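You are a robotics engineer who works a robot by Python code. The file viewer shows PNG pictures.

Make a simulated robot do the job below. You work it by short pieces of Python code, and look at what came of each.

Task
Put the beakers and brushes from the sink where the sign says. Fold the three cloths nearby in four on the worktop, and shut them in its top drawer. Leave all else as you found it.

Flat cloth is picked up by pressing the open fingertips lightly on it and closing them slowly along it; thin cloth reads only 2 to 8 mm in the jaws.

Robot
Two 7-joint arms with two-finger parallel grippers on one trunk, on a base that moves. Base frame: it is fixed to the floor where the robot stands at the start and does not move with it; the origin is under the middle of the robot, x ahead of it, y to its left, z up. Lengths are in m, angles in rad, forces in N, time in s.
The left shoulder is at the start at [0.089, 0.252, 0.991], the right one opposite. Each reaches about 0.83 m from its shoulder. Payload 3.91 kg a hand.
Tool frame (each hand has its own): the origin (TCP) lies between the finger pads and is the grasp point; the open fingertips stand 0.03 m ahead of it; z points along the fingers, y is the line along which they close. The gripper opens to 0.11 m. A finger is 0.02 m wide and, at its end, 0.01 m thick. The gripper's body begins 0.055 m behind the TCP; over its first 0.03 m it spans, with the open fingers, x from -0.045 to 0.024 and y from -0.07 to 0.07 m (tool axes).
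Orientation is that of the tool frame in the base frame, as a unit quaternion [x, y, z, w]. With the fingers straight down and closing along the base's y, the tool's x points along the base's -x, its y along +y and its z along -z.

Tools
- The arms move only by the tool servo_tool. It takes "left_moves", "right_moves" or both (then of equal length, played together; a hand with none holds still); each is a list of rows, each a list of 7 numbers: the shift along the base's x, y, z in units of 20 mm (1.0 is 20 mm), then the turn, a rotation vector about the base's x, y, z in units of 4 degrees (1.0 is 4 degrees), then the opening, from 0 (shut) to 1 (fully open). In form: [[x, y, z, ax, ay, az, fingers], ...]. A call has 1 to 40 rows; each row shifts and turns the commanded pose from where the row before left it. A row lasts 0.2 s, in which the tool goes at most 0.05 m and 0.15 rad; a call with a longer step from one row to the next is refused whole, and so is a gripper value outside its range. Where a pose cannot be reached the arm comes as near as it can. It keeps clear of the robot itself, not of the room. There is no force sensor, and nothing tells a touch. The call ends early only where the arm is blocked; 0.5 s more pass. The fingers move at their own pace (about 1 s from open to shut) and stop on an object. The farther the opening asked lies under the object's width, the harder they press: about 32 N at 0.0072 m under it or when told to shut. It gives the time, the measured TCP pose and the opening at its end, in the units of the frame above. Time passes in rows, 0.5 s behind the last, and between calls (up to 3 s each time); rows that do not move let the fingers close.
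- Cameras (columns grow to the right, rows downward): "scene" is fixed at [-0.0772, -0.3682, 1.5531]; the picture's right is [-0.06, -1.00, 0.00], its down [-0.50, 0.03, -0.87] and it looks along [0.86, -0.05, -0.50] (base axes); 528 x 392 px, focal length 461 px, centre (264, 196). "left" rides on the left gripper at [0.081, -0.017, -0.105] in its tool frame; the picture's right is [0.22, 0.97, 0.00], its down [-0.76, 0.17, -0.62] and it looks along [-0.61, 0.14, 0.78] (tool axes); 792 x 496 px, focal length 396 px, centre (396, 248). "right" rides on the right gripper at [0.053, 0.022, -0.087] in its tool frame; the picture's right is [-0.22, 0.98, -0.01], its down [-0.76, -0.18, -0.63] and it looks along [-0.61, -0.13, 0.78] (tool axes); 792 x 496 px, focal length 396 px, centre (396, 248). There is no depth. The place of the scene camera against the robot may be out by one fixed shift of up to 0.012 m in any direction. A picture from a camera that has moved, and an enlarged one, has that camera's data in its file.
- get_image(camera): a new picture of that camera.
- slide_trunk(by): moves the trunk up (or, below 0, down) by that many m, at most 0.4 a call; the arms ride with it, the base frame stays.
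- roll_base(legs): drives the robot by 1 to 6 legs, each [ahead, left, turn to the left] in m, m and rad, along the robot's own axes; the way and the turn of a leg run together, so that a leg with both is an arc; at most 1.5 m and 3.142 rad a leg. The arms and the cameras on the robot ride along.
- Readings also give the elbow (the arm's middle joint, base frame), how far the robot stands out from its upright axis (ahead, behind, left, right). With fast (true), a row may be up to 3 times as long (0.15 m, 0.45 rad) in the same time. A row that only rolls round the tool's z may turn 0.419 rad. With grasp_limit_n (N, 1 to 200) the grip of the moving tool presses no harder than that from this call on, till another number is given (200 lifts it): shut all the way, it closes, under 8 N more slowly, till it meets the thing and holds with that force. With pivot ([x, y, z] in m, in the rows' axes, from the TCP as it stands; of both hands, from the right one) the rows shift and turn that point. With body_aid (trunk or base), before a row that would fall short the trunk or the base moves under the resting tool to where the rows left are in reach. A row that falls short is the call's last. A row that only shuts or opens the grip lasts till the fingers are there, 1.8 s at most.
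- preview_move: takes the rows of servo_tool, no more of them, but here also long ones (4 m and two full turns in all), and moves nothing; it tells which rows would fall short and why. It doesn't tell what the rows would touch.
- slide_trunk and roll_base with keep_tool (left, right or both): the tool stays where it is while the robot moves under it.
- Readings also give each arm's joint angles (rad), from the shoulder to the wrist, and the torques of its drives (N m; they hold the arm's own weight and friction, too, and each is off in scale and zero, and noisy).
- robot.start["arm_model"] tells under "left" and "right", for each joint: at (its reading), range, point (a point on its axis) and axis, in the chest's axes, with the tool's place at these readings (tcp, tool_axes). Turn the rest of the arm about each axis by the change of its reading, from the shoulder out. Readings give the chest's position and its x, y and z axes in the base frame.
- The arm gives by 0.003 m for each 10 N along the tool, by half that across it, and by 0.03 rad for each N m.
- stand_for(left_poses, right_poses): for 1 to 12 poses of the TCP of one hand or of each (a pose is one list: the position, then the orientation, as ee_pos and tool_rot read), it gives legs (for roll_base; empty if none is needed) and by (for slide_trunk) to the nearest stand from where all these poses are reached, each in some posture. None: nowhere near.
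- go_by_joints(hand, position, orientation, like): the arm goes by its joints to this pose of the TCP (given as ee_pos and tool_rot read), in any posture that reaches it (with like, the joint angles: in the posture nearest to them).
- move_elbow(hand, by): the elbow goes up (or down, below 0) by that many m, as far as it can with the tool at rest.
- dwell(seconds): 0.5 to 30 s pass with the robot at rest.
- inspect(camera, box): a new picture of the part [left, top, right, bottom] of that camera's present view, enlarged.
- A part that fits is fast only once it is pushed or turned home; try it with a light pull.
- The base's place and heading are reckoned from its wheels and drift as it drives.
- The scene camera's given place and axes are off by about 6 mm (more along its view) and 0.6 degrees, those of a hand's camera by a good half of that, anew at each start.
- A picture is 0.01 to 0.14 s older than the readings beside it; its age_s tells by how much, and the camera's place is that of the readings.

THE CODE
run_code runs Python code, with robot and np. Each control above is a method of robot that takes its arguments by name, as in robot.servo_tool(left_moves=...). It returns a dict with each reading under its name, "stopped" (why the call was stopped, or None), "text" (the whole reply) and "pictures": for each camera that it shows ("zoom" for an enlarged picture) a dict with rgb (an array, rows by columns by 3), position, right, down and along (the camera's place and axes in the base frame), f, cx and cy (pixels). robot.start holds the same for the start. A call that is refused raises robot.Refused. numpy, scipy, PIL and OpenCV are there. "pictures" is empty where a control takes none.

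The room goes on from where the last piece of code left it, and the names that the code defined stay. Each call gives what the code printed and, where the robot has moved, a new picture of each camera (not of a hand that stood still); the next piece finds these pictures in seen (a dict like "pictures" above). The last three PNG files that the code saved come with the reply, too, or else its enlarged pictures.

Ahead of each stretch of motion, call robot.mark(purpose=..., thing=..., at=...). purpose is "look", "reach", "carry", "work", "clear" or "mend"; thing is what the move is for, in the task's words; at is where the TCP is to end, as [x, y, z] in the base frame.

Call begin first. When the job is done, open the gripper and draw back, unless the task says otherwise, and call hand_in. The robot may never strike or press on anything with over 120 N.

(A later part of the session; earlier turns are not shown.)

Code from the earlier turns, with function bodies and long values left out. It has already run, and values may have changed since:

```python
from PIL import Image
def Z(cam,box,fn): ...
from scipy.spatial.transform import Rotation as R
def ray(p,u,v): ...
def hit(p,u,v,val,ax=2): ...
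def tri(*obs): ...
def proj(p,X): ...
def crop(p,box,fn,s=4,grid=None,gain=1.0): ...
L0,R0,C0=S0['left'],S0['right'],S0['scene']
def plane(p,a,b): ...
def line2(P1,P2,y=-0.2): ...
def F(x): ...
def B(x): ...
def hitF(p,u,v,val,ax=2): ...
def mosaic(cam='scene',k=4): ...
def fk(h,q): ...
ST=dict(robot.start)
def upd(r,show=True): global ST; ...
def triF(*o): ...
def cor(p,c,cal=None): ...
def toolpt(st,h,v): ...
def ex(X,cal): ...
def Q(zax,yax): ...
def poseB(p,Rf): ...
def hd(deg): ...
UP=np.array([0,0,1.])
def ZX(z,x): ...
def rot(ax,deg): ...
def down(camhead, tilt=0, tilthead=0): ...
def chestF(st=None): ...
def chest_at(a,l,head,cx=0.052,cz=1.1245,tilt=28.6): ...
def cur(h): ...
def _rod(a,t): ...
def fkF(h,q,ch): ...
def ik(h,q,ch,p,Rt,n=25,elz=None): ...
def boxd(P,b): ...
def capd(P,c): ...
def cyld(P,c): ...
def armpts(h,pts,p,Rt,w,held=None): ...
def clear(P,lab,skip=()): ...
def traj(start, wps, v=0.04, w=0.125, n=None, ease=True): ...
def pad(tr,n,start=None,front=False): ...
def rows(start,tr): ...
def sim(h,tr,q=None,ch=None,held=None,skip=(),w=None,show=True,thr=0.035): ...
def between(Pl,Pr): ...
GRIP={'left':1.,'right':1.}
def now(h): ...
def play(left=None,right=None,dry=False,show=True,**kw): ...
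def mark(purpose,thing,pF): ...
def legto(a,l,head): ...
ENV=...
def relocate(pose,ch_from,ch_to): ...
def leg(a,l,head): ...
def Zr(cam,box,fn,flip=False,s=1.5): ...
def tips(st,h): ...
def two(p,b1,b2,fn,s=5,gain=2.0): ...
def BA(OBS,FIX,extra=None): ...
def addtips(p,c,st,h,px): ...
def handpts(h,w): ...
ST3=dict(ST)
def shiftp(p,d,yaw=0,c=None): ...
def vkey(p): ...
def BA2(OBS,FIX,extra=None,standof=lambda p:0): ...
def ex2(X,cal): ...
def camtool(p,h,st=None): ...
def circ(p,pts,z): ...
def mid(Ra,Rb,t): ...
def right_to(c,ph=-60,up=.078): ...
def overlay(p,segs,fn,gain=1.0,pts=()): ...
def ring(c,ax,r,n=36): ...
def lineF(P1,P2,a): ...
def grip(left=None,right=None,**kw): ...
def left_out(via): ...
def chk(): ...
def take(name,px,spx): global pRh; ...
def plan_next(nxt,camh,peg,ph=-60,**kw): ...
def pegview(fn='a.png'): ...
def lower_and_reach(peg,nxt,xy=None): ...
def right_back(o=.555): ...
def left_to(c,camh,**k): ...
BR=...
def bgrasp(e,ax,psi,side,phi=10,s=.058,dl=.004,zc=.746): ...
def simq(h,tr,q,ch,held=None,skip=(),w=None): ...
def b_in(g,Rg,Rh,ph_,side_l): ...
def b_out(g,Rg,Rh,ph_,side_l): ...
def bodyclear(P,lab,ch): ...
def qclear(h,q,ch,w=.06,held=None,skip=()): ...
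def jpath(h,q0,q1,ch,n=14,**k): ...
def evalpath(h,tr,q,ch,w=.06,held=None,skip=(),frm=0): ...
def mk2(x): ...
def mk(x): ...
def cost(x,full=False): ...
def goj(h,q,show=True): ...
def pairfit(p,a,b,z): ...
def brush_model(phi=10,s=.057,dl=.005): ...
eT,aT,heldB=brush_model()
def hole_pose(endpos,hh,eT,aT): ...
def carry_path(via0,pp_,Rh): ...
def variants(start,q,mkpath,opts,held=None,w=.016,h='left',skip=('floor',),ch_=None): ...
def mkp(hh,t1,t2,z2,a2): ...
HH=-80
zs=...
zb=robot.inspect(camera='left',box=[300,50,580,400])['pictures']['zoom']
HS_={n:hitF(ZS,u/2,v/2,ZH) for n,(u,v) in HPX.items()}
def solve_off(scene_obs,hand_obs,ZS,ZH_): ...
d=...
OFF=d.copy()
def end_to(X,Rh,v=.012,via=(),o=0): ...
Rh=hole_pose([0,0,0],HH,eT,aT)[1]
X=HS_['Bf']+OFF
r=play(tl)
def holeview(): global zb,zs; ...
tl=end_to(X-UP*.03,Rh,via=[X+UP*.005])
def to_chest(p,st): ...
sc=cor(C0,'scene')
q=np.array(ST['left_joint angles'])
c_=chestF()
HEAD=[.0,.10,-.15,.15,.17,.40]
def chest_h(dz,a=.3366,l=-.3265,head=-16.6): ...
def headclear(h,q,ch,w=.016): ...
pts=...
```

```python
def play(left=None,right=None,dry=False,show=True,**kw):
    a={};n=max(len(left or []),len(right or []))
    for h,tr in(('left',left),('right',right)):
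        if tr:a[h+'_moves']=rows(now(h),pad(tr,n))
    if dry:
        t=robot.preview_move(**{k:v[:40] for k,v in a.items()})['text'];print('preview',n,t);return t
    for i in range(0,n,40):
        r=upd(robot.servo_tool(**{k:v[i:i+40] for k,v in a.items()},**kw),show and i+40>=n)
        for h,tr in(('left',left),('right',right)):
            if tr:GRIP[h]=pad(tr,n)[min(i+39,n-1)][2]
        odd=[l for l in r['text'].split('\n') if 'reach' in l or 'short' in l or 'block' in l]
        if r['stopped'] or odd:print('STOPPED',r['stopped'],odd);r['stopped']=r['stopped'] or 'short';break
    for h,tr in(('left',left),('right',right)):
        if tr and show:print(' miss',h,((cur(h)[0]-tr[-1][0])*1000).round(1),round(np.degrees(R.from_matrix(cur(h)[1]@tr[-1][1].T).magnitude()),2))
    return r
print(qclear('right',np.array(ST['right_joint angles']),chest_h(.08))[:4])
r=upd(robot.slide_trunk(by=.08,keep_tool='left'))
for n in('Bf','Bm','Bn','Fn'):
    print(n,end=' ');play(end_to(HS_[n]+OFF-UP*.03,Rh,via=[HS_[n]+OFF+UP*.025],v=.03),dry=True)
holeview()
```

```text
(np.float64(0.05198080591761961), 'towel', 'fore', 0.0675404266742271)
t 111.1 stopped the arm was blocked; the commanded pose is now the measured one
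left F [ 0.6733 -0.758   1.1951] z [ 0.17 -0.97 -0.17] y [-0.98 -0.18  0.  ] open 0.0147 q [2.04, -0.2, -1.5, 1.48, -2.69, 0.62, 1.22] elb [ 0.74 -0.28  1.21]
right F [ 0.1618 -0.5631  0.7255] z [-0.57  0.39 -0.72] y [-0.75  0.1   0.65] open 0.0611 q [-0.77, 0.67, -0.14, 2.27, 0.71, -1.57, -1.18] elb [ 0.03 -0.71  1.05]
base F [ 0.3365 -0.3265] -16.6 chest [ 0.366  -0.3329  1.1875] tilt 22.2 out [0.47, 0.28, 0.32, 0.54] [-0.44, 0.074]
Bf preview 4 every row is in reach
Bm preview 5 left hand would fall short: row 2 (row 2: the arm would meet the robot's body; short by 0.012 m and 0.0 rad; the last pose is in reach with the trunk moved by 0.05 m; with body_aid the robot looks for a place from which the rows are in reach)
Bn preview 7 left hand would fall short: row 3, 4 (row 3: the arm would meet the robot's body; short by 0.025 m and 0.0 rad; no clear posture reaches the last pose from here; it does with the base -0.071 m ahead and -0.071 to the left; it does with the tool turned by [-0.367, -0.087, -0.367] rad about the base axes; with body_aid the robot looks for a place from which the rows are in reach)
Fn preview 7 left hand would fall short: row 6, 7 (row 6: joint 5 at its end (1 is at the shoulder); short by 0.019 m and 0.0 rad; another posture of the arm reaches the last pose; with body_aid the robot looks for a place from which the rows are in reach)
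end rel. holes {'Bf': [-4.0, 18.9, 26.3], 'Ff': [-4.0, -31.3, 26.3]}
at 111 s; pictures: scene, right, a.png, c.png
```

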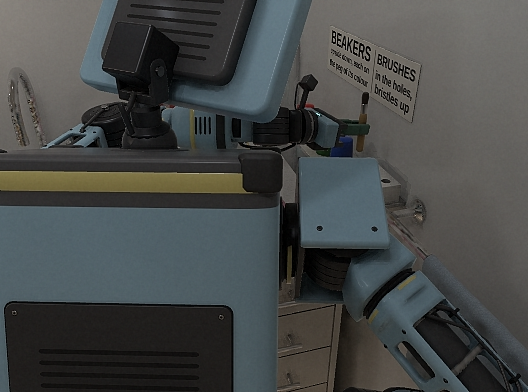

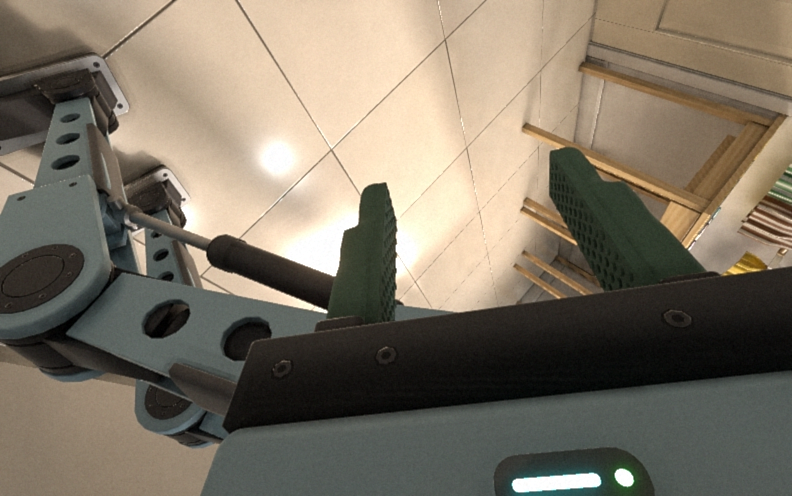

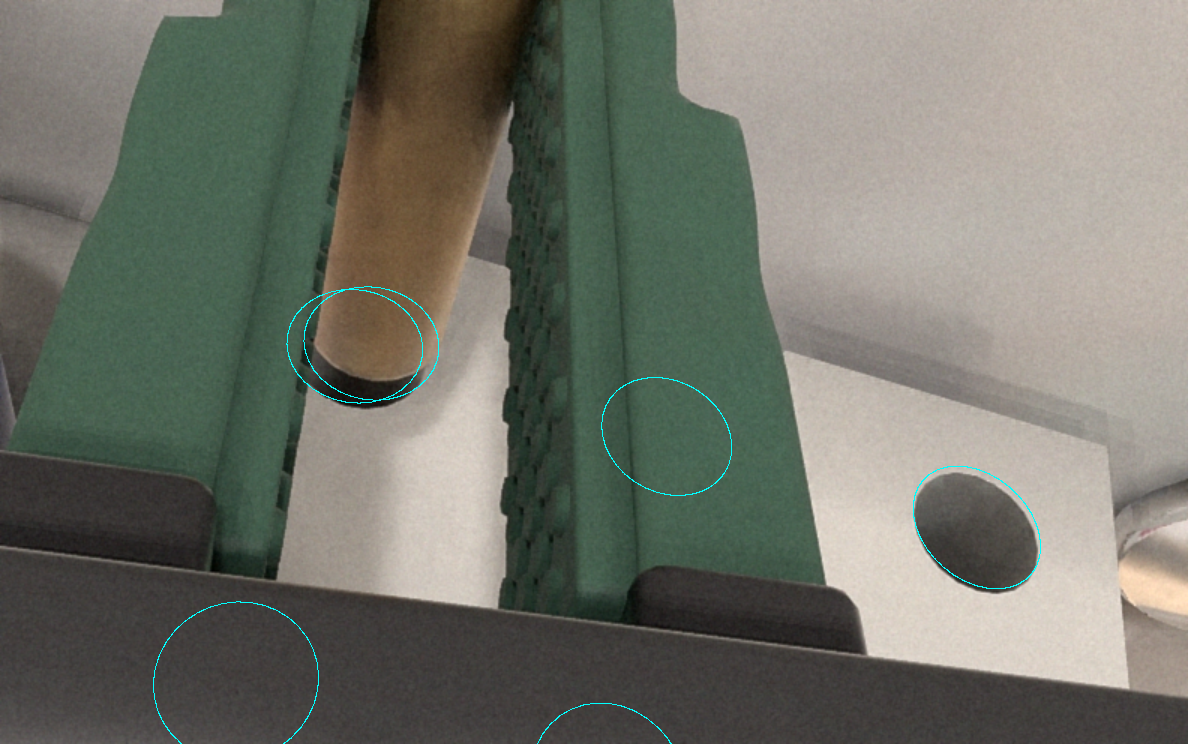

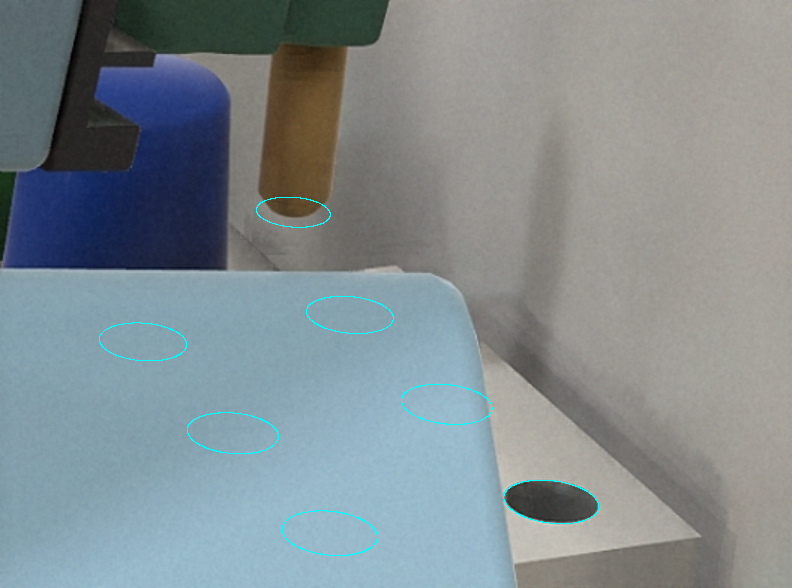

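```python
print(r['text'])
qr=np.array(ST['right_joint angles']);print(qclear('right',qr,chestF())[:4])
z_=Zr('scene',[380,230,528,392],'a.png',False,2)
for dz in(-.03,-.06,-.09):
    q,e,pts=ik('right',qr,chestF(),*cur('right')[:2],n=60,elz=ST['right_elbow'][2]+dz);print(dz,q.round(2),pts[3].round(3),round(e,4),qclear('right',q,chestF())[:4])
```

```text
t: 111.1
left_ee_pos: [0.8183, -0.5986, 1.1951]
left_tool_rot: [0.636, -0.425, 0.535, 0.359]
left_opening: 0.0147
left_joint angles: [2.035, -0.201, -1.501, 1.48, -2.688, 0.625, 1.222]
left_joint torques: [16.46, 0.21, 8.39, 0.19, -0.38, -0.66, -0.24]
left_elbow: [0.7778, -0.1191, 1.206]
right_ee_pos: [0.2771, -0.5162, 0.7255]
right_tool_rot: [-0.645, 0.667, 0.341, -0.153]
right_opening: 0.0611
right_joint angles: [-0.768, 0.668, -0.141, 2.272, 0.712, -1.567, -1.178]
right_joint torques: [-7.93, 3.22, 0.9, 5.82, 0.25, -0.42, -0.03]
right_elbow: [0.183, -0.6851, 1.0459]
trunk travel left (down, up): [-0.44, 0.074]
robot x, y, heading: [0.3979, -0.248, -0.077]
stands out: [0.47, 0.28, 0.32, 0.54]
chest position: [0.4281, -0.248, 1.1875]
chest axes: [[0.9232, -0.0731, -0.3774], [0.079, 0.9969, 0.0001], [0.3762, -0.0299, 0.9261]]
stopped: the arm was blocked; the commanded pose is now the measured one
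(np.float64(-0.02951246257330576), 'towel', 'elbow', 0.06705573369322601)
-0.03 [-0.76  0.11  0.18  2.27  0.39 -1.89 -1.7 ] [ 0.023 -0.536  1.016] 0.0 (np.float64(0.06725583448461252), 'towel', 'hand', 0.03747789090710987)
-0.06 [-0.62 -0.32  0.45  2.27  0.02 -1.99 -2.2 ] [ 0.093 -0.417  0.986] 0.0001 (np.float64(0.06731825834876419), 'towel', 'hand', -0.0713451911617224)
-0.09 [-0.76  0.17  0.14  2.26  0.44 -1.86 -1.63] [ 0.019 -0.557  1.019] 0.0022 (np.float64(0.06586640144902062), 'towel', 'fore', 0.05657073992961646)
at 111 s; pictures: a.png
```

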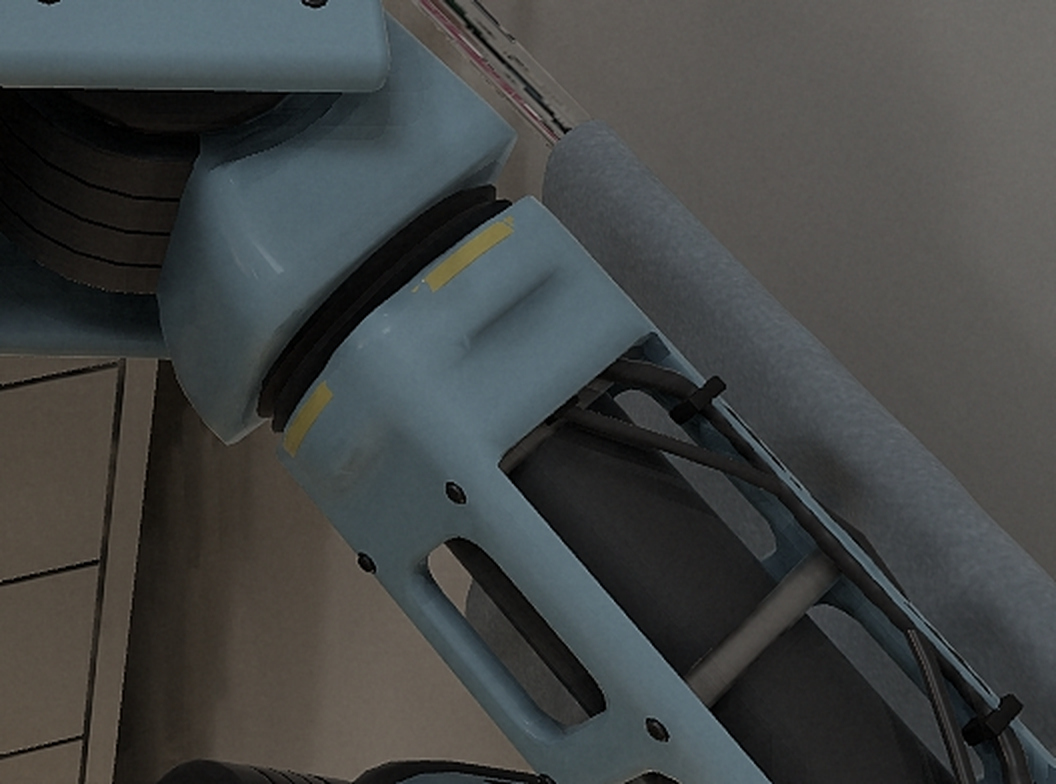

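```python
ch=chestF();qr=np.array(ST['right_joint angles'])
for qt in([-.45,.14,-.1,1.7,.3,-1.0,-1.4],[-.55,.14,-.15,1.85,.4,-1.1,-1.4],[-.6,.12,-.2,2.0,.5,-1.2,-1.3]):
    qt=np.array(qt);x,Rx,pts,_=fkF('right',qt,ch);print(x.round(2),Rx[:,2].round(2),pts[3].round(2),pts[5].round(2),qclear('right',qt,ch)[:4],[round(float(qclear('right',qr+(qt-qr)*t,ch)[0]),3) for t in np.linspace(0,1,7)],jpath('right',qr,qt,ch)[1:])
```

```text
[ 0.28 -0.54  0.53] [-0.09  0.24 -0.97] [ 0.08 -0.56  0.94] [ 0.29 -0.59  0.71] (np.float64(0.11636199543535397), 'towel', 'fore', 0.030519500537418656) [-0.03, -0.006, 0.019, 0.043, 0.068, 0.091, 0.116] (0.031, 0.016, 0.0)
[ 0.26 -0.49  0.57] [-0.11  0.39 -0.91] [ 0.06 -0.55  0.96] [ 0.28 -0.56  0.75] (np.float64(0.12146371346513618), 'towel', 'upper', 0.008802041721339707) [-0.03, -0.004, 0.022, 0.047, 0.074, 0.1, 0.121] (0.009, 0.013, 0.0)
[ 0.28 -0.44  0.63] [-0.08  0.54 -0.84] [ 0.05 -0.54  0.97] [ 0.3  -0.54  0.79] (np.float64(0.12527753570378145), 'towel', 'upper', -0.03708178464333163) [-0.03, -0.002, 0.026, 0.053, 0.081, 0.109, 0.125] (-0.037, 0.013, 0.0)
at 111 s; pictures: none, as the robot has not moved
```

```python
qt=np.array([-.47,.17,-.05,1.72,.15,-1.0,-1.4]);print(qclear('right',qt,ch)[:5],jpath('right',qr,qt,ch))
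mark('mend','right elbow away from the side rail',fkF('right',qt,ch)[0]);r=goj('right',qt)
print(qclear('right',np.array(ST['right_joint angles']),chestF())[:4])
z_=Zr('scene',[380,230,528,392],'b.png',False,1.5)
for n in('Bm','Bn','Fn'):
    for hh in(-85,-95,-105,-115):
        Rt=hole_pose([0,0,0],hh,eT,aT)[1];tt=end_to(HS_[n]+OFF-UP*.028,Rt,via=[HS_[n]+OFF+UP*.012+[0,.02,0],HS_[n]+OFF+UP*.008],v=.02)
        e=evalpath('left',tt,ST['left_joint angles'],chestF(),w=.016);print(n,hh,e['q'].round(2),end=' ');print(robot.preview_move(left_moves=rows(now('left'),tt))['text'][:150])
```

```text
(np.float64(0.09610657890723989), 'towel', 'fore', 0.041871234458942544, array([ 0.25915926, -0.59638579,  0.53036163])) ((-0.03, 'towel', 'elbow', 0), 0.042, 0.011, 0.0)
t 113.0 stopped None
left F [ 0.6738 -0.7584  1.1955] z [ 0.17 -0.97 -0.17] y [-0.98 -0.17  0.  ] open 0.0147 q [2.03, -0.2, -1.5, 1.48, -2.69, 0.62, 1.22] elb [ 0.73 -0.28  1.21]
right F [ 0.259  -0.5967  0.53  ] z [-0.13  0.08 -0.99] y [-0.91  0.38  0.15] open 0.0611 q [-0.47, 0.21, -0.08, 1.71, 0.16, -0.99, -1.36] elb [ 0.08 -0.58  0.94]
base F [ 0.3366 -0.3265] -16.6 chest [ 0.3666 -0.333   1.1888] tilt 22.0 out [0.47, 0.28, 0.32, 0.39] [-0.44, 0.074]
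(np.float64(0.09118389640692093), 'towel', 'fore', 0.05270927364179197)
Bm -85 [ 1.91 -0.27 -1.55  1.45 -2.81  0.57  1.23] every row is in reach
Bm -95 [ 1.97 -0.24 -1.61  1.38 -2.61  0.29  1.09] every row is in reach
Bm -105 [ 2.14 -0.26 -1.81  1.27 -2.35 -0.07  1.03] every row is in reach
Bm -115 [ 2.26 -0.35 -2.03  1.09 -2.3  -0.45  1.16] every row is in reach
Bn -85 [ 1.63 -0.36 -1.34  1.51 -2.84  0.76  0.88] left hand would fall short: row 6 (row 6: the arm would meet the robot's body; short by 0.017 m and 0.0 rad; no clear posture reaches the last pose fr
Bn -95 [ 1.93 -0.28 -1.57  1.47 -2.72  0.42  1.16] every row is in reach
Bn -105 [ 2.05 -0.27 -1.69  1.37 -2.48  0.1   1.05] every row is in reach
Bn -115 [ 2.23 -0.33 -1.91  1.22 -2.33 -0.28  1.09] every row is in reach
Fn -85 [ 1.5  -0.26 -1.27  1.74 -2.84  0.89  0.76] every row is in reach
Fn -95 [ 1.91 -0.14 -1.56  1.7  -2.77  0.51  1.19] every row is in reach
Fn -105 [ 2.   -0.12 -1.63  1.61 -2.58  0.21  1.07] every row is in reach
Fn -115 [ 2.17 -0.15 -1.81  1.48 -2.4  -0.15  1.04] every row is in reach
at 113 s; pictures: scene, right, b.png
```

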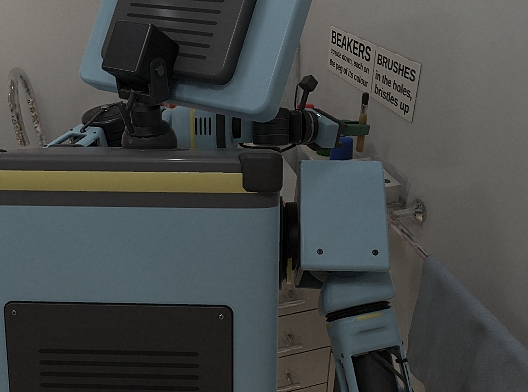

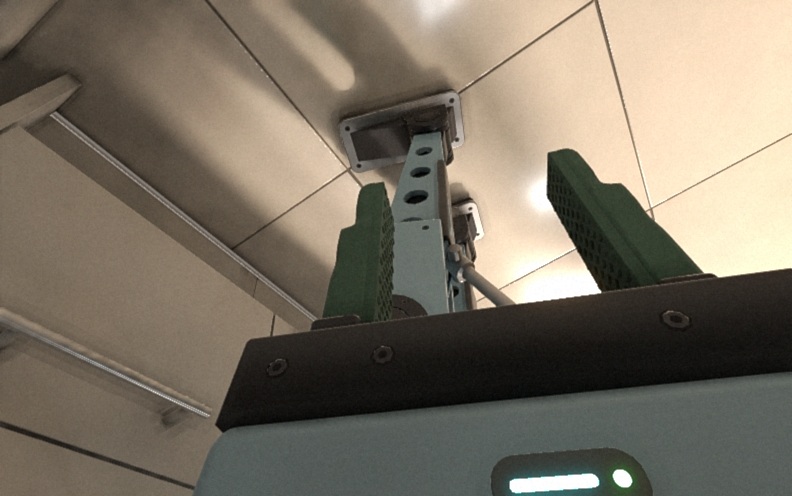

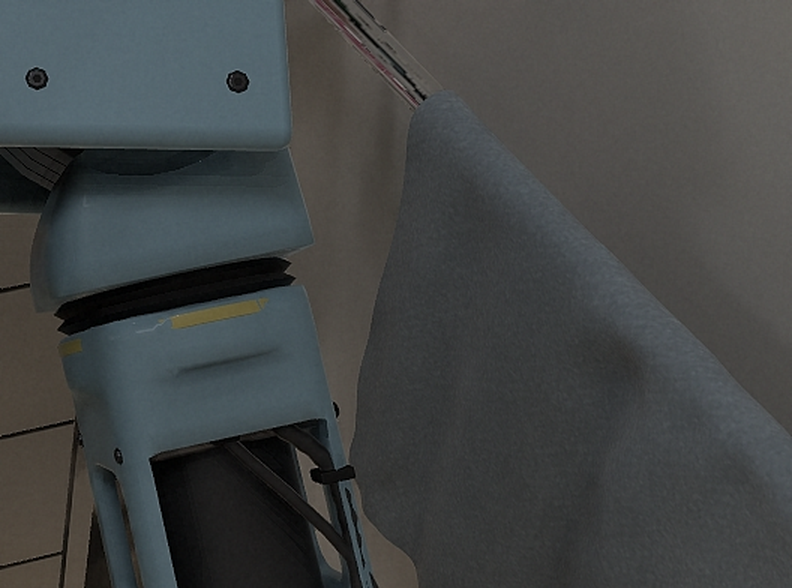

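```python
def views():
    global zs,zb
    zs=robot.inspect(camera='scene',box=[335,105,405,175])['pictures']['zoom'];zb=robot.inspect(camera='left',box=[290,210,590,400])['pictures']['zoom']
    pl,Rl,_=cur('left')
    overlay(cor(zb,'left'),sum([ring(HS_[n]+OFF,UP,.0094) for n in HS_],[])+ring(pl+Rl@(eT+aT*.003),Rl@aT,.008),'a.png',1.5)
    overlay(cor(zs,'scene'),sum([ring(HS_[n],UP,.0096) for n in HS_],[])+ring(pl+Rl@(eT+aT*.003)-OFF,Rl@aT,.008)+ring(pl+Rl@(eT+aT*.0865)-OFF,Rl@aT,.0067),'c.png',1.8)
    print('scene pred',[(1.5*proj(cor(zs,'scene'),B(pl+Rl@(eT+aT*t)-OFF))).round(1).tolist() for t in(.003,.0865)],'hand pred',{n:(1.5*proj(cor(zb,'left'),B(HS_[n]+OFF))).round(1).tolist() for n in HS_},(1.5*proj(cor(zb,'left'),B(pl+Rl@(eT+aT*.003)))).round(1))
    print('end rel. holes',{n:((pl+Rl@eT-OFF-HS_[n])*1000).round(1).tolist() for n in HS_ if np.linalg.norm((pl+Rl@eT-OFF-HS_[n])[:2])<.035})
views()
```

```text
scene pred [[309.2, 389.3], [341.2, 77.9]] hand pred {'Bf': [231.4, 328.9], 'Bm': [558.9, 423.6], 'Bn': [884.5, 519.1], 'Ff': [108.2, 680.7], 'Fm': [498.8, 789.9], 'Fn': [886.9, 901.2]} [247.5 320. ]
end rel. holes {'Bf': [-3.5, 18.4, 26.7], 'Ff': [-3.5, -31.8, 26.7]}
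at 113 s; pictures: a.png, c.png
```

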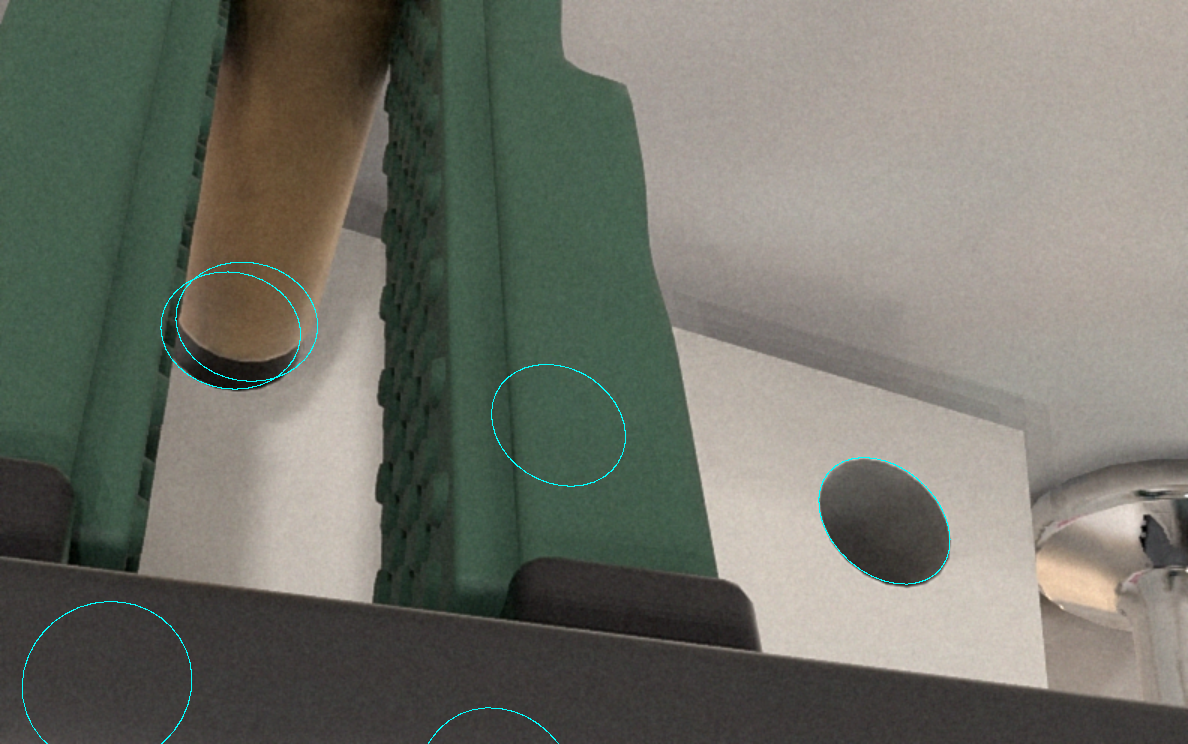

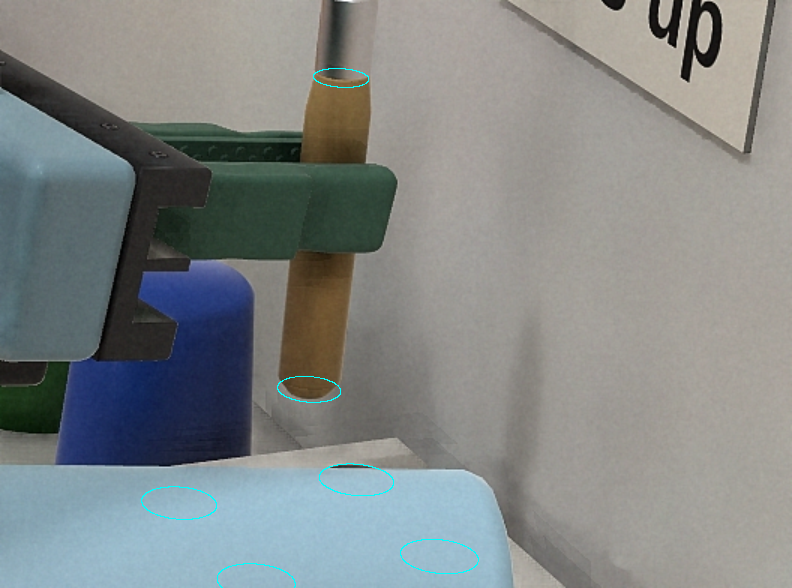

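```python
OFF=OFF+np.array([.0002,-.0007,-.0012])
def insert(n,Rh,depth=.027):
    X=HS_[n]+OFF
    t1=end_to(X+UP*.008,Rh,via=[X+UP*.014+(cur('left')[0]+cur('left')[1]@eT-X)*[.25,.25,0]],v=.014)
    t2=traj(t1[-1],[(X-UP*depth-Rh@eT,Rh,0)],v=.008)
    tl=t1+[t1[-1]]+t2;sim('left',tl,w=.016)
    if 'every' in play(tl,dry=True):
        mark('carry','brush',tl[-1][0]);r=play(tl);print(ST['left_joint torques']);return r
Rh=hole_pose([0,0,0],-82,eT,aT)[1]
r=insert('Bf',Rh);views()
```

```text
left 11 rows err 0.0001 q [1.91, -0.25, -1.55, 1.38, -2.79, 0.52, 1.21] elb [ 0.73 -0.29  1.17] margin j5 0.07 {'wallR': (0.02, 'hand', 3), 'block': (0.011, 'hand', 9), 'peg_blue': (0.015, 'hand', 8)}
preview 11 every row is in reach
t 115.5 stopped None
left F [ 0.6778 -0.7771  1.1411] z [ 0.14 -0.98 -0.17] y [-0.99 -0.14  0.  ] open 0.0147 q [1.92, -0.24, -1.56, 1.38, -2.8, 0.52, 1.23] elb [ 0.73 -0.29  1.17]
right F [ 0.259  -0.5966  0.5303] z [-0.13  0.08 -0.99] y [-0.91  0.38  0.15] open 0.0611 q [-0.47, 0.21, -0.08, 1.71, 0.16, -0.99, -1.36] elb [ 0.08 -0.58  0.94]
base F [ 0.3366 -0.3265] -16.6 chest [ 0.3663 -0.3328  1.1889] tilt 22.0 out [0.48, 0.28, 0.32, 0.39] [-0.44, 0.074]
 miss left [-0.6  0.6  0.4] 0.18
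[16.6, 0.86, 8.25, 0.37, -0.32, -0.07, -0.39]
scene pred [[346.5, 561.3], [379.9, 267.6]] hand pred {'Bf': [251.6, 174.9], 'Bm': [693.0, 291.1], 'Bn': [1124.1, 406.1], 'Ff': [101.3, 647.4], 'Fm': [665.1, 784.5], 'Fn': [1211.9, 921.3]} [228.1 312.4]
end rel. holes {'Bf': [-0.6, 0.4, -26.5]}
at 116 s; pictures: scene, left, a.png, c.png
```

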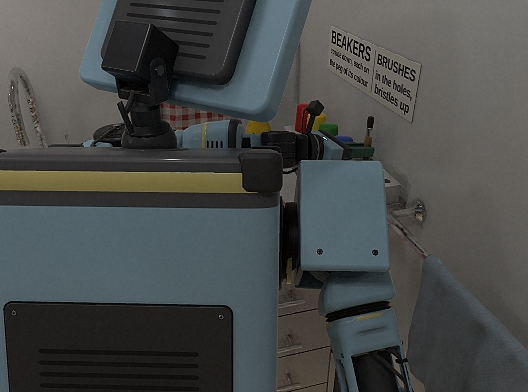

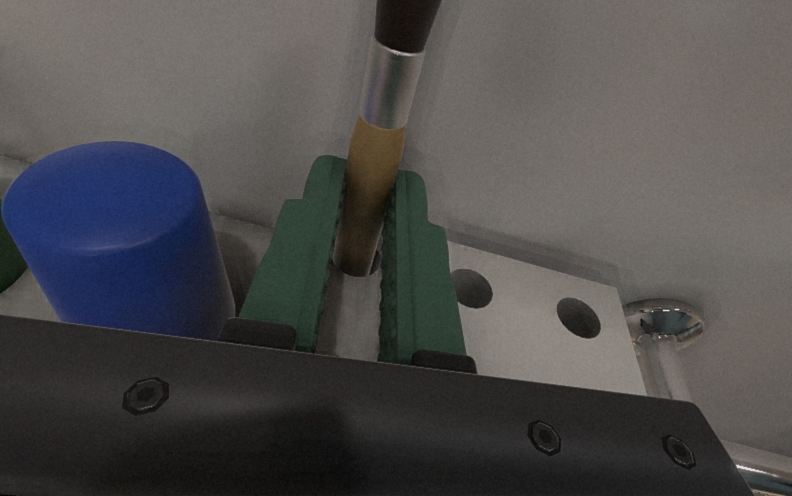

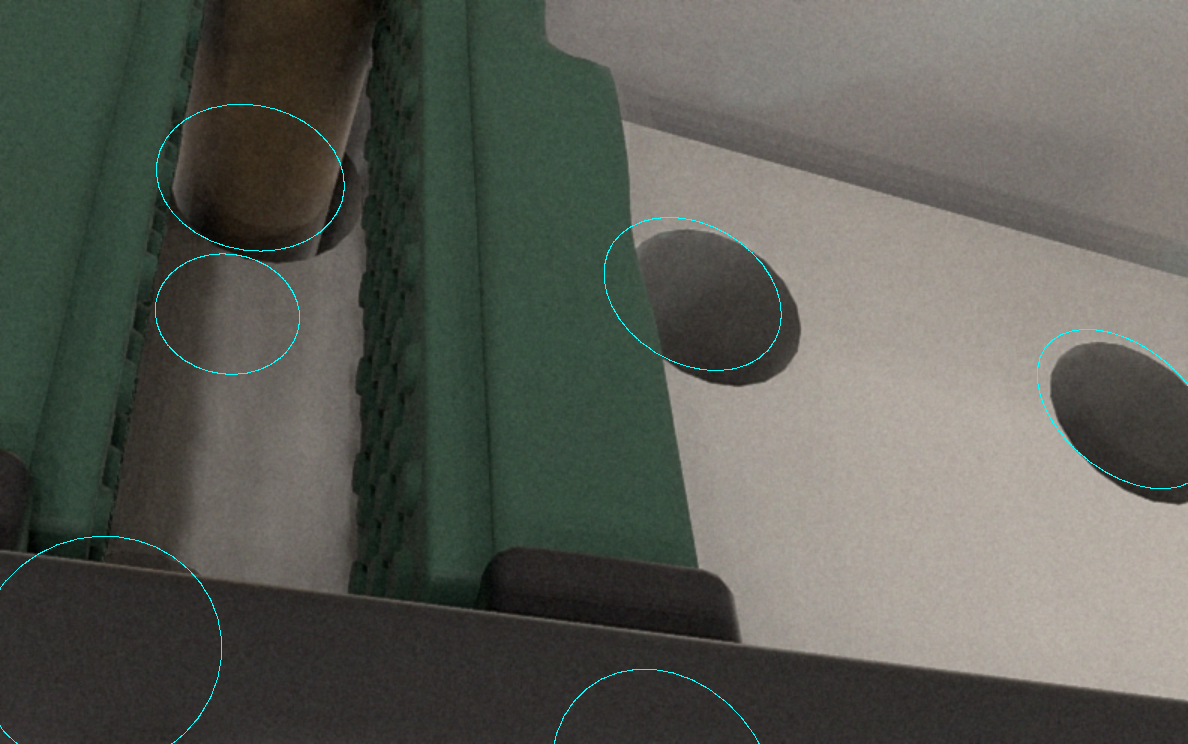

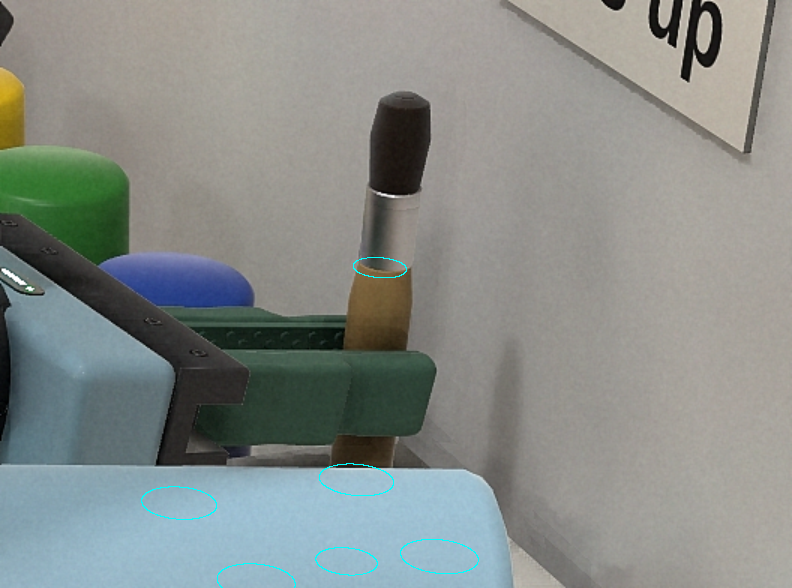

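```python
mark('clear','brush',cur('left')[0]);r=grip(.3,show=False)
Image.fromarray(robot.get_image(camera='left')['pictures']['left']['rgb']).save('a.png')
OFF=OFF+np.array([-.0015,.0008,0])
ENV['brush_Bf']=('y',list((HS_['Bf']+OFF)[:2])+[.009,1.1,1.21])
BR['BL']=([1.046,.108],[-.17,-.985],9,[-1,0])
def to_brush(g,Rg,via,o=.33,back=.03):
    p0,Rh_,_=now('left')
    return [(p0-Rh_[:,2]*.075+UP*.005,Rh_,.3)]+[(np.array(v),mid(Rh_,Rg,t),o) for v,t in via]+[(g-Rg[:,2]*back,Rg,o)]
g,Rg=bgrasp(*BR['BL'],s=.057,dl=.005,zc=.745)
def mkp(t1,t2,a2,l3): return to_brush(g,Rg,[((.76,-.45,1.10),t1),((a2,-.2,1.0),t2),((.86,l3,.87),.97),((.97,.03,.815),1)])
o_=variants(now('left'),ST['left_joint angles'],mkp,[(t1,t2,a2,l3) for t1,t2 in((.35,.75),(.55,.9),(.2,.6)) for a2,l3 in((.80,-.04),(.82,-.1))],w=.036)
```

```text
(0.35, 0.75, 0.8, -0.04) 28 q [1.97, 0.88, -2.37, 1.07, -1.39, 0.79, -1.23] elz 1.16 d 0.021 ('backtop', 'hand', 27) mg 0.04 min|q6| 0.40 jump 0.21 err 0.000
(0.35, 0.75, 0.82, -0.1) 28 q [1.97, 0.87, -2.38, 1.07, -1.38, 0.79, -1.23] elz 1.16 d 0.021 ('backtop', 'hand', 27) mg 0.04 min|q6| 0.40 jump 0.23 err 0.000
(0.55, 0.9, 0.8, -0.04) 29 q [1.97, 0.88, -2.37, 1.07, -1.39, 0.8, -1.23] elz 1.16 d 0.021 ('backtop', 'hand', 28) mg 0.04 min|q6| 0.54 jump 0.25 err 0.000
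(0.55, 0.9, 0.82, -0.1) 29 q [1.97, 0.87, -2.38, 1.07, -1.38, 0.79, -1.23] elz 1.16 d 0.021 ('backtop', 'hand', 28) mg 0.04 min|q6| 0.55 jump 0.25 err 0.000
(0.2, 0.6, 0.8, -0.04) 28 q [1.97, 0.87, -2.37, 1.07, -1.38, 0.79, -1.23] elz 1.16 d 0.021 ('backtop', 'hand', 27) mg 0.03 min|q6| 0.13 jump 0.51 err 0.000
(0.2, 0.6, 0.82, -0.1) 29 q [1.97, 0.87, -2.38, 1.07, -1.38, 0.79, -1.23] elz 1.16 d 0.021 ('backtop', 'hand', 28) mg 0.04 min|q6| 0.11 jump 0.60 err 0.000
at 116 s; pictures: scene, left, a.png
```

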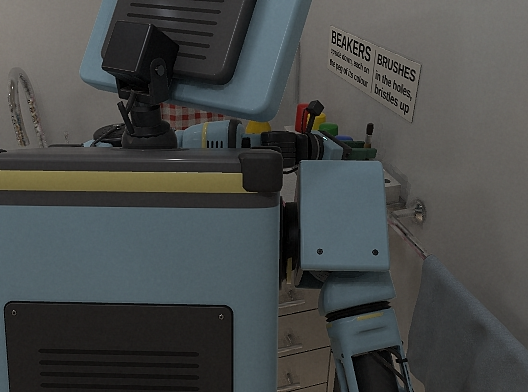

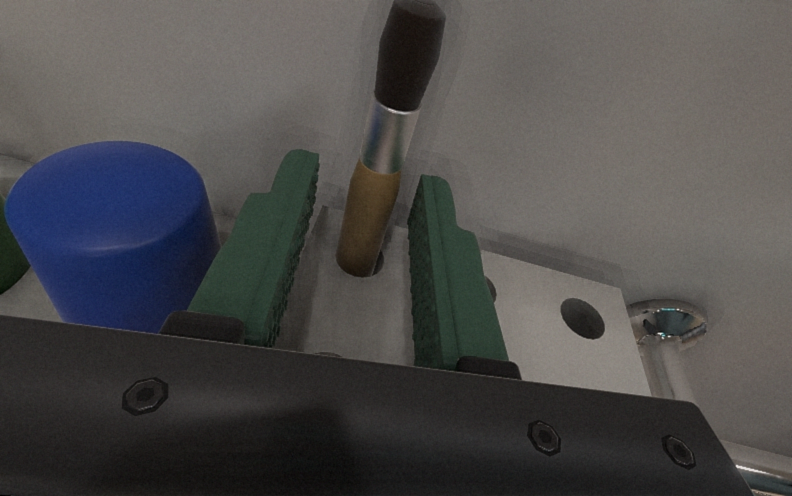

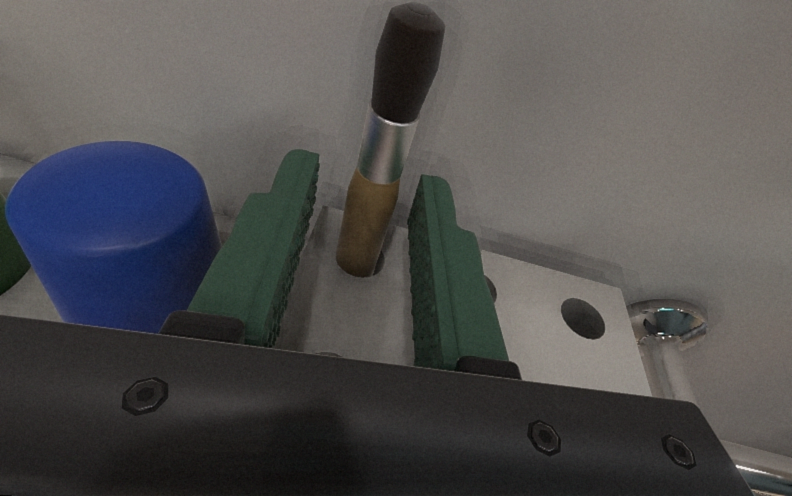

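```python
tl=o_[3][2];q,_=sim('left',tl,w=.036);sim('left',traj(tl[-1],[(g,Rg,.3)]),q=q,skip=('floor',))
def brushview(box=[230,0,530,300]):
    global zb
    zb=robot.inspect(camera='left',box=box)['pictures']['zoom'];crop(zb,(200,0,620,496),'a.png',2,20,1.7)
if 'every' in play(tl,dry=True):
    mark('reach','brush',g);r=play(tl);brushview()
```

```text
left 29 rows err 0.0001 q [1.97, 0.87, -2.38, 1.07, -1.38, 0.79, -1.23] elb [0.75 0.07 1.16] margin j3 0.04 {'backtop': (0.021, 'hand', 28), 'floor': (0.027, 'hand', 28), 'block': (0.023, 'hand', 0), 'peg_blue': (0.011, 'hand', 0), 'brush_Bf': (0.013, 'hand', 0)}
left 3 rows err 0.0000 q [1.86, 0.82, -2.34, 0.94, -1.32, 0.76, -1.3] elb [0.75 0.05 1.14] margin j3 0.20 {'backtop': (0.015, 'hand', 2)}
preview 29 every row is in reach
t 123.3 stopped None
left F [1.0247 0.0439 0.7983] z [ 0.18  0.14 -0.97] y [-0.97  0.17 -0.16] open 0.0355 q [1.81, 0.95, -2.03, 1.08, -1.61, 0.92, -1.2] elb [0.73 0.09 1.14]
right F [ 0.259  -0.5967  0.5303] z [-0.13  0.08 -0.99] y [-0.91  0.38  0.15] open 0.0611 q [-0.47, 0.21, -0.09, 1.71, 0.16, -0.99, -1.36] elb [ 0.08 -0.58  0.94]
base F [ 0.3366 -0.3265] -16.6 chest [ 0.3665 -0.3329  1.1885] tilt 22.1 out [0.61, 0.28, 0.59, 0.39] [-0.44, 0.074]
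 miss left [-1.6  0.1 -0.2] 0.11
at 123 s; pictures: scene, left, a.png
```

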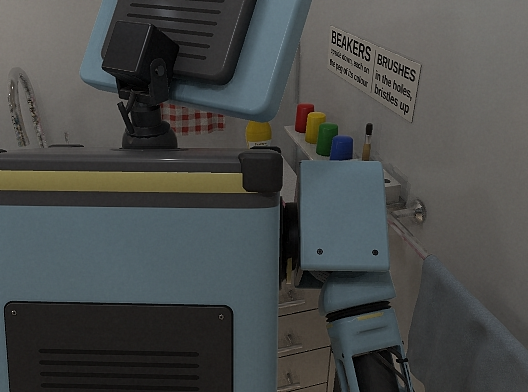

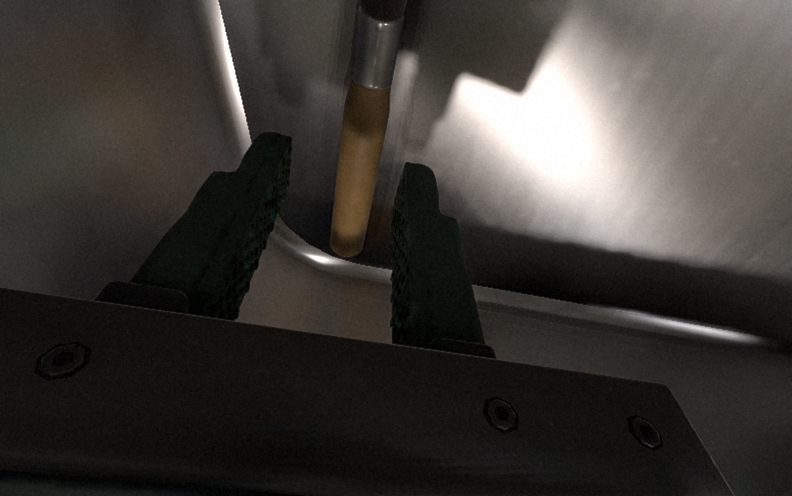

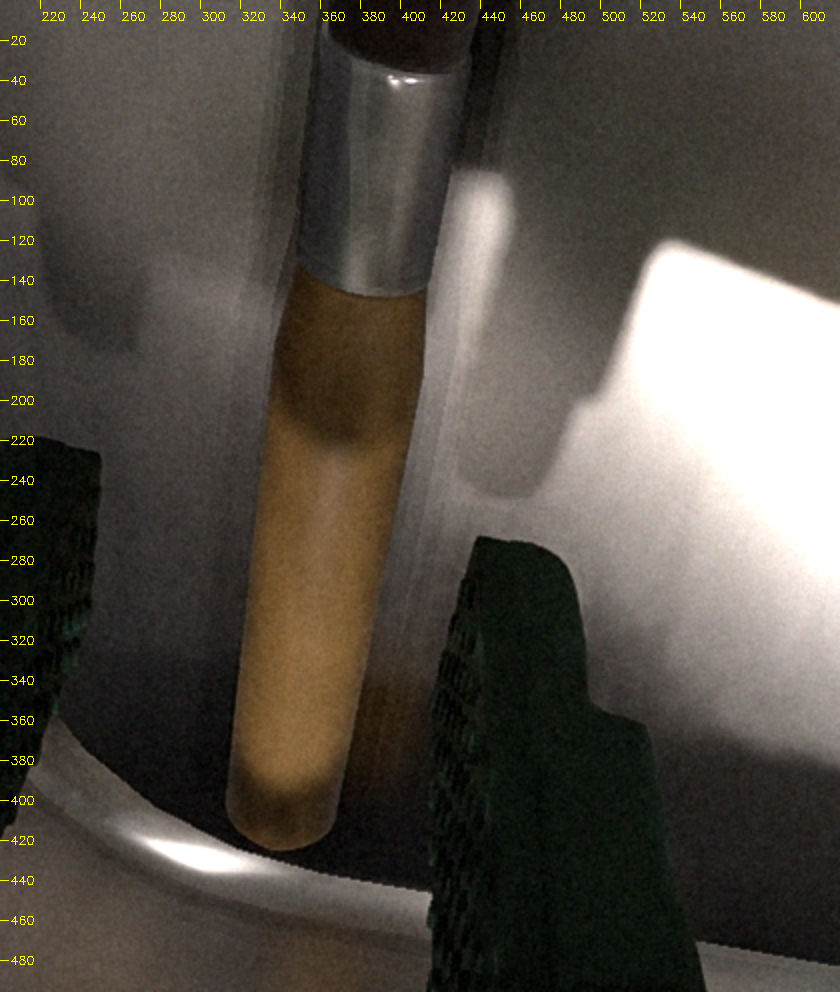

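```python
def fitbrush(pairs,L=.1035):
    ZB=cor(zb,'left')
    def f(z):
        o=[pairfit(ZB,a,b,z) for a,b in pairs];return o,np.linalg.norm(o[0][0]-o[-1][0])
    zz=np.linspace(.725,.765,81);ls=np.array([f(z)[1] for z in zz]);z=float(np.interp(-L,-ls,zz));o,_=f(z)
    ax=o[0][0]-o[-1][0];ax/=np.linalg.norm(ax);e=o[-1][0]-ax*.0035
    print('z %.4f'%z,'end',e.round(4),'ax',ax.round(3),'dia',[round(float(x[1]),4) for x in o],'ferrule',np.linalg.norm(o[0][0]-o[1][0]).round(4));return e[:2],ax[:2],z
e,ax,z=fitbrush([((362,14),(436,27)),((348,130),(414,142)),((312,402),(367,410))])
L20=cor(seen['left'],'left');print('back floor edge',[hitF(L20,u,v,z-.008)[:2].tolist() for u,v in((220,0),(237,75),(252,140))],[proj(L20,X).round(1).tolist() for X in tips(ST,'left')])
```

```text
z 0.7467 end [1.0392 0.1102 0.7467] ax [-0.141 -0.99   0.   ] dia [0.0131, 0.0133, 0.0161] ferrule 0.0211
back floor edge [[1.0793, 0.0088], [1.0796, 0.0331], [1.0797, 0.0604]] [[294.6, 139.1], [290.7, 193.1], [404.8, 161.7], [391.6, 211.8]]
at 123 s; pictures: none, as the robot has not moved
```

```python
def grab(e,ax,z,psi,side,phi=10,dl=.0045,s=.057,o=.26):
    g,Rg=bgrasp(e,ax,psi,side,phi=phi,s=s,dl=dl,zc=z)
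    tl=traj(now('left'),[(g-Rg[:,2]*.014,Rg,o),(g,Rg,o)],v=.014);tl+=[(g,Rg,o),(g,Rg,0)]
    sim('left',tl,w=o*.11)
    r=play(tl,grasp_limit_n=25);print(ST['left_joint torques']);brushview([230,0,530,340]);return r
r=grab(e,ax,z,9,[-1,0])
```

```text
left 6 rows err 0.0001 q [1.74, 0.91, -2.02, 0.98, -1.57, 0.88, -1.22] elb [0.74 0.08 1.12] margin j3 0.54 {'backtop': (0.021, 'hand', 3), 'floor': (0.0, 'hand', 3)}
t 125.3 stopped None
left F [1.0256 0.0492 0.774 ] z [ 0.17  0.15 -0.97] y [-0.98  0.14 -0.15] open 0.0149 q [1.74, 0.91, -2.01, 0.98, -1.58, 0.89, -1.23] elb [0.74 0.08 1.12]
right F [ 0.2586 -0.5968  0.5302] z [-0.13  0.08 -0.99] y [-0.91  0.38  0.15] open 0.0611 q [-0.47, 0.21, -0.09, 1.71, 0.16, -0.99, -1.36] elb [ 0.08 -0.58  0.94]
base F [ 0.3366 -0.3265] -16.6 chest [ 0.3657 -0.3331  1.1889] tilt 22.0 out [0.61, 0.28, 0.58, 0.39] [-0.44, 0.074]
 miss left [-1.1 -0.7  2.5] 0.29
[16.14, 2.7, 4.71, -0.8, -0.29, -1.25, -0.18]
at 125 s; pictures: scene, left, a.png
```

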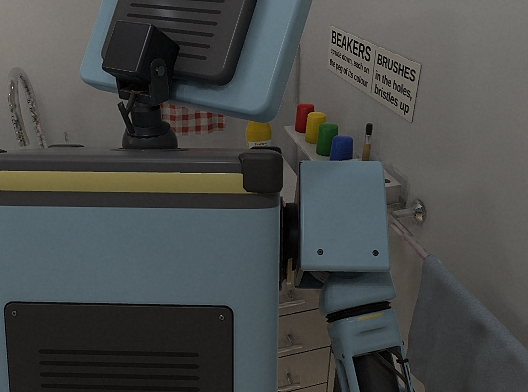

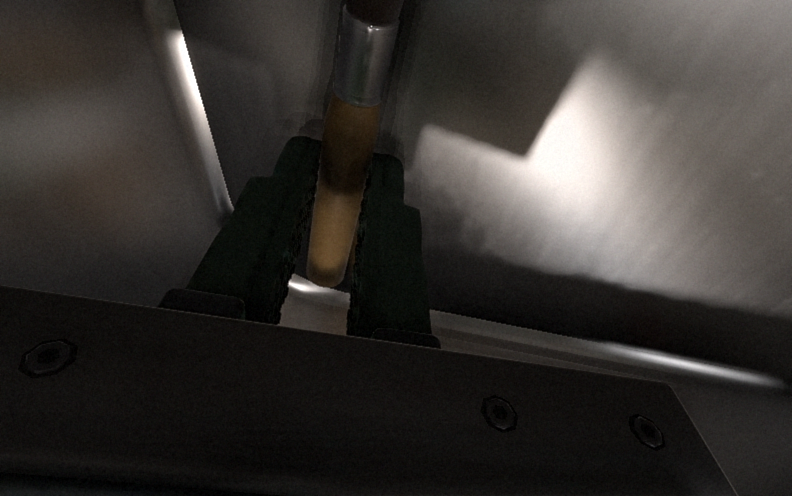

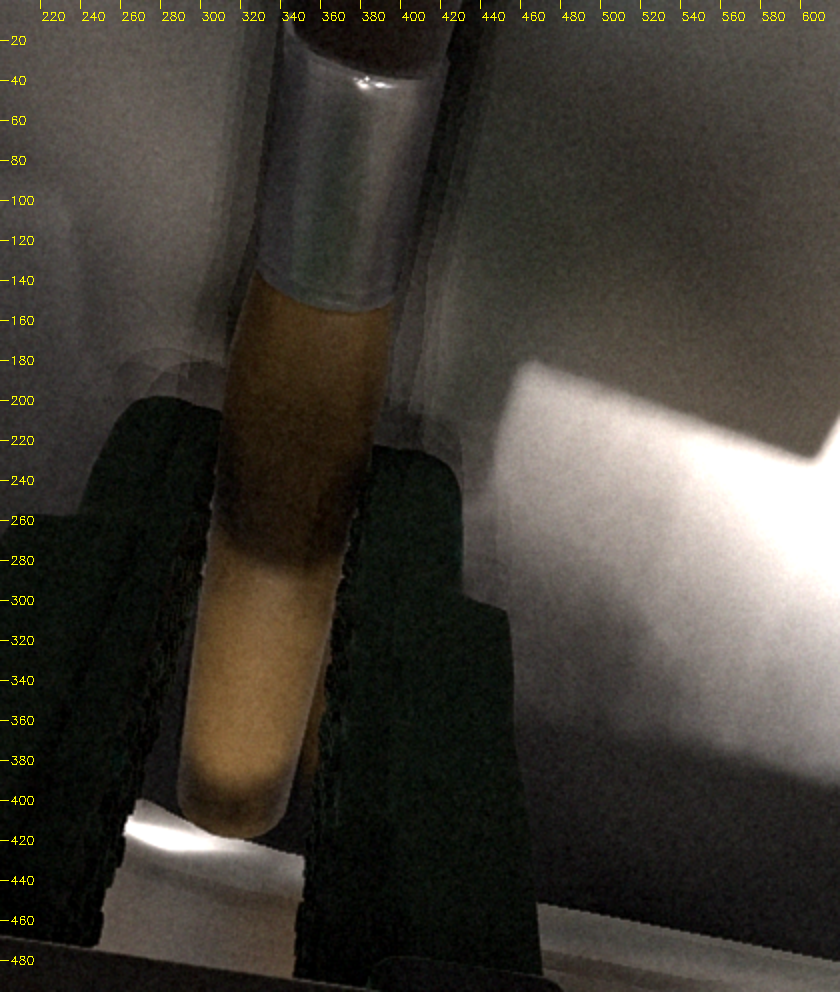

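```python
def inhand(pairs):
    global eT,aT,heldB
    e,ax,z=fitbrush(pairs);pl,Rl,_=cur('left');eT=Rl.T@(np.r_[e,z]-pl);aT=Rl.T@np.r_[ax,0];print('eT',eT.round(4),'aT',aT.round(3),'depth in pads',(.03-(eT+aT*(-eT[0]/aT[0]))[2]).round(4))
    heldB=np.array([np.r_[eT+aT*t,.008] for t in(.008,.03,.09,.123)])
inhand([((343,12),(424,26)),((329,134),(397,148)),((289,397),(344,406))])
def hover(n,hh): return hole_pose(HS_[n]+OFF+np.array([0,.016,.024]),hh,eT,aT)
def mkp(hh,t1,t2,n='Bm'):
    ph_,Rh=hover(n,hh)
    return carry_path([((.97,.025,.82),0),((.86,-.09,.88),.03),((.81,-.22,1.0),t1),((.74,-.47,1.10),t2)],ph_,Rh)
o_=variants(now('left'),ST['left_joint angles'],mkp,[(hh,t1,t2) for hh in(-88,-95) for t1,t2 in((.1,.35),(.25,.62),(.45,.85))],held=heldB)
for x in o_: print(robot.preview_move(left_moves=rows(now('left'),x[2]))['text'][:160])
```

```text
z 0.7483 end [1.0389 0.1089 0.7483] ax [-0.156 -0.988  0.   ] dia [0.0129, 0.0127, 0.016] ferrule 0.0211
eT [-0.0555 -0.0007  0.0364] aT [ 0.984  0.012 -0.176] depth in pads 0.0035
(-88, 0.1, 0.35) 31 q [1.94, -0.22, -1.42, 1.51, -2.58, 0.58, 1.0] elz 1.18 d 0.020 ('block', 'hand', 30) mg 0.18 min|q6| 0.58 jump 0.23 err 0.000
(-88, 0.25, 0.62) 29 q [1.93, -0.22, -1.42, 1.51, -2.58, 0.58, 0.99] elz 1.18 d 0.020 ('block', 'hand', 28) mg 0.18 min|q6| 0.58 jump 0.23 err 0.000
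(-88, 0.45, 0.85) 30 q [1.89, -0.23, -1.38, 1.51, -2.57, 0.61, 0.92] elz 1.17 d 0.020 ('block', 'hand', 29) mg 0.17 min|q6| 0.43 jump 0.23 err 0.000
(-95, 0.1, 0.35) 31 q [1.93, -0.2, -1.42, 1.46, -2.32, 0.44, 0.73] elz 1.18 d 0.020 ('block', 'hand', 30) mg 0.20 min|q6| 0.44 jump 0.23 err 0.000
(-95, 0.25, 0.62) 28 q [1.95, -0.19, -1.44, 1.46, -2.33, 0.42, 0.76] elz 1.18 d 0.020 ('block', 'hand', 27) mg 0.21 min|q6| 0.42 jump 0.24 err 0.000
(-95, 0.45, 0.85) 30 q [1.94, -0.2, -1.42, 1.46, -2.32, 0.43, 0.74] elz 1.18 d 0.020 ('block', 'hand', 29) mg 0.21 min|q6| 0.31 jump 0.23 err 0.000
every row is in reach
every row is in reach
every row is in reach
every row is in reach
every row is in reach
every row is in reach
at 125 s; pictures: scene
```

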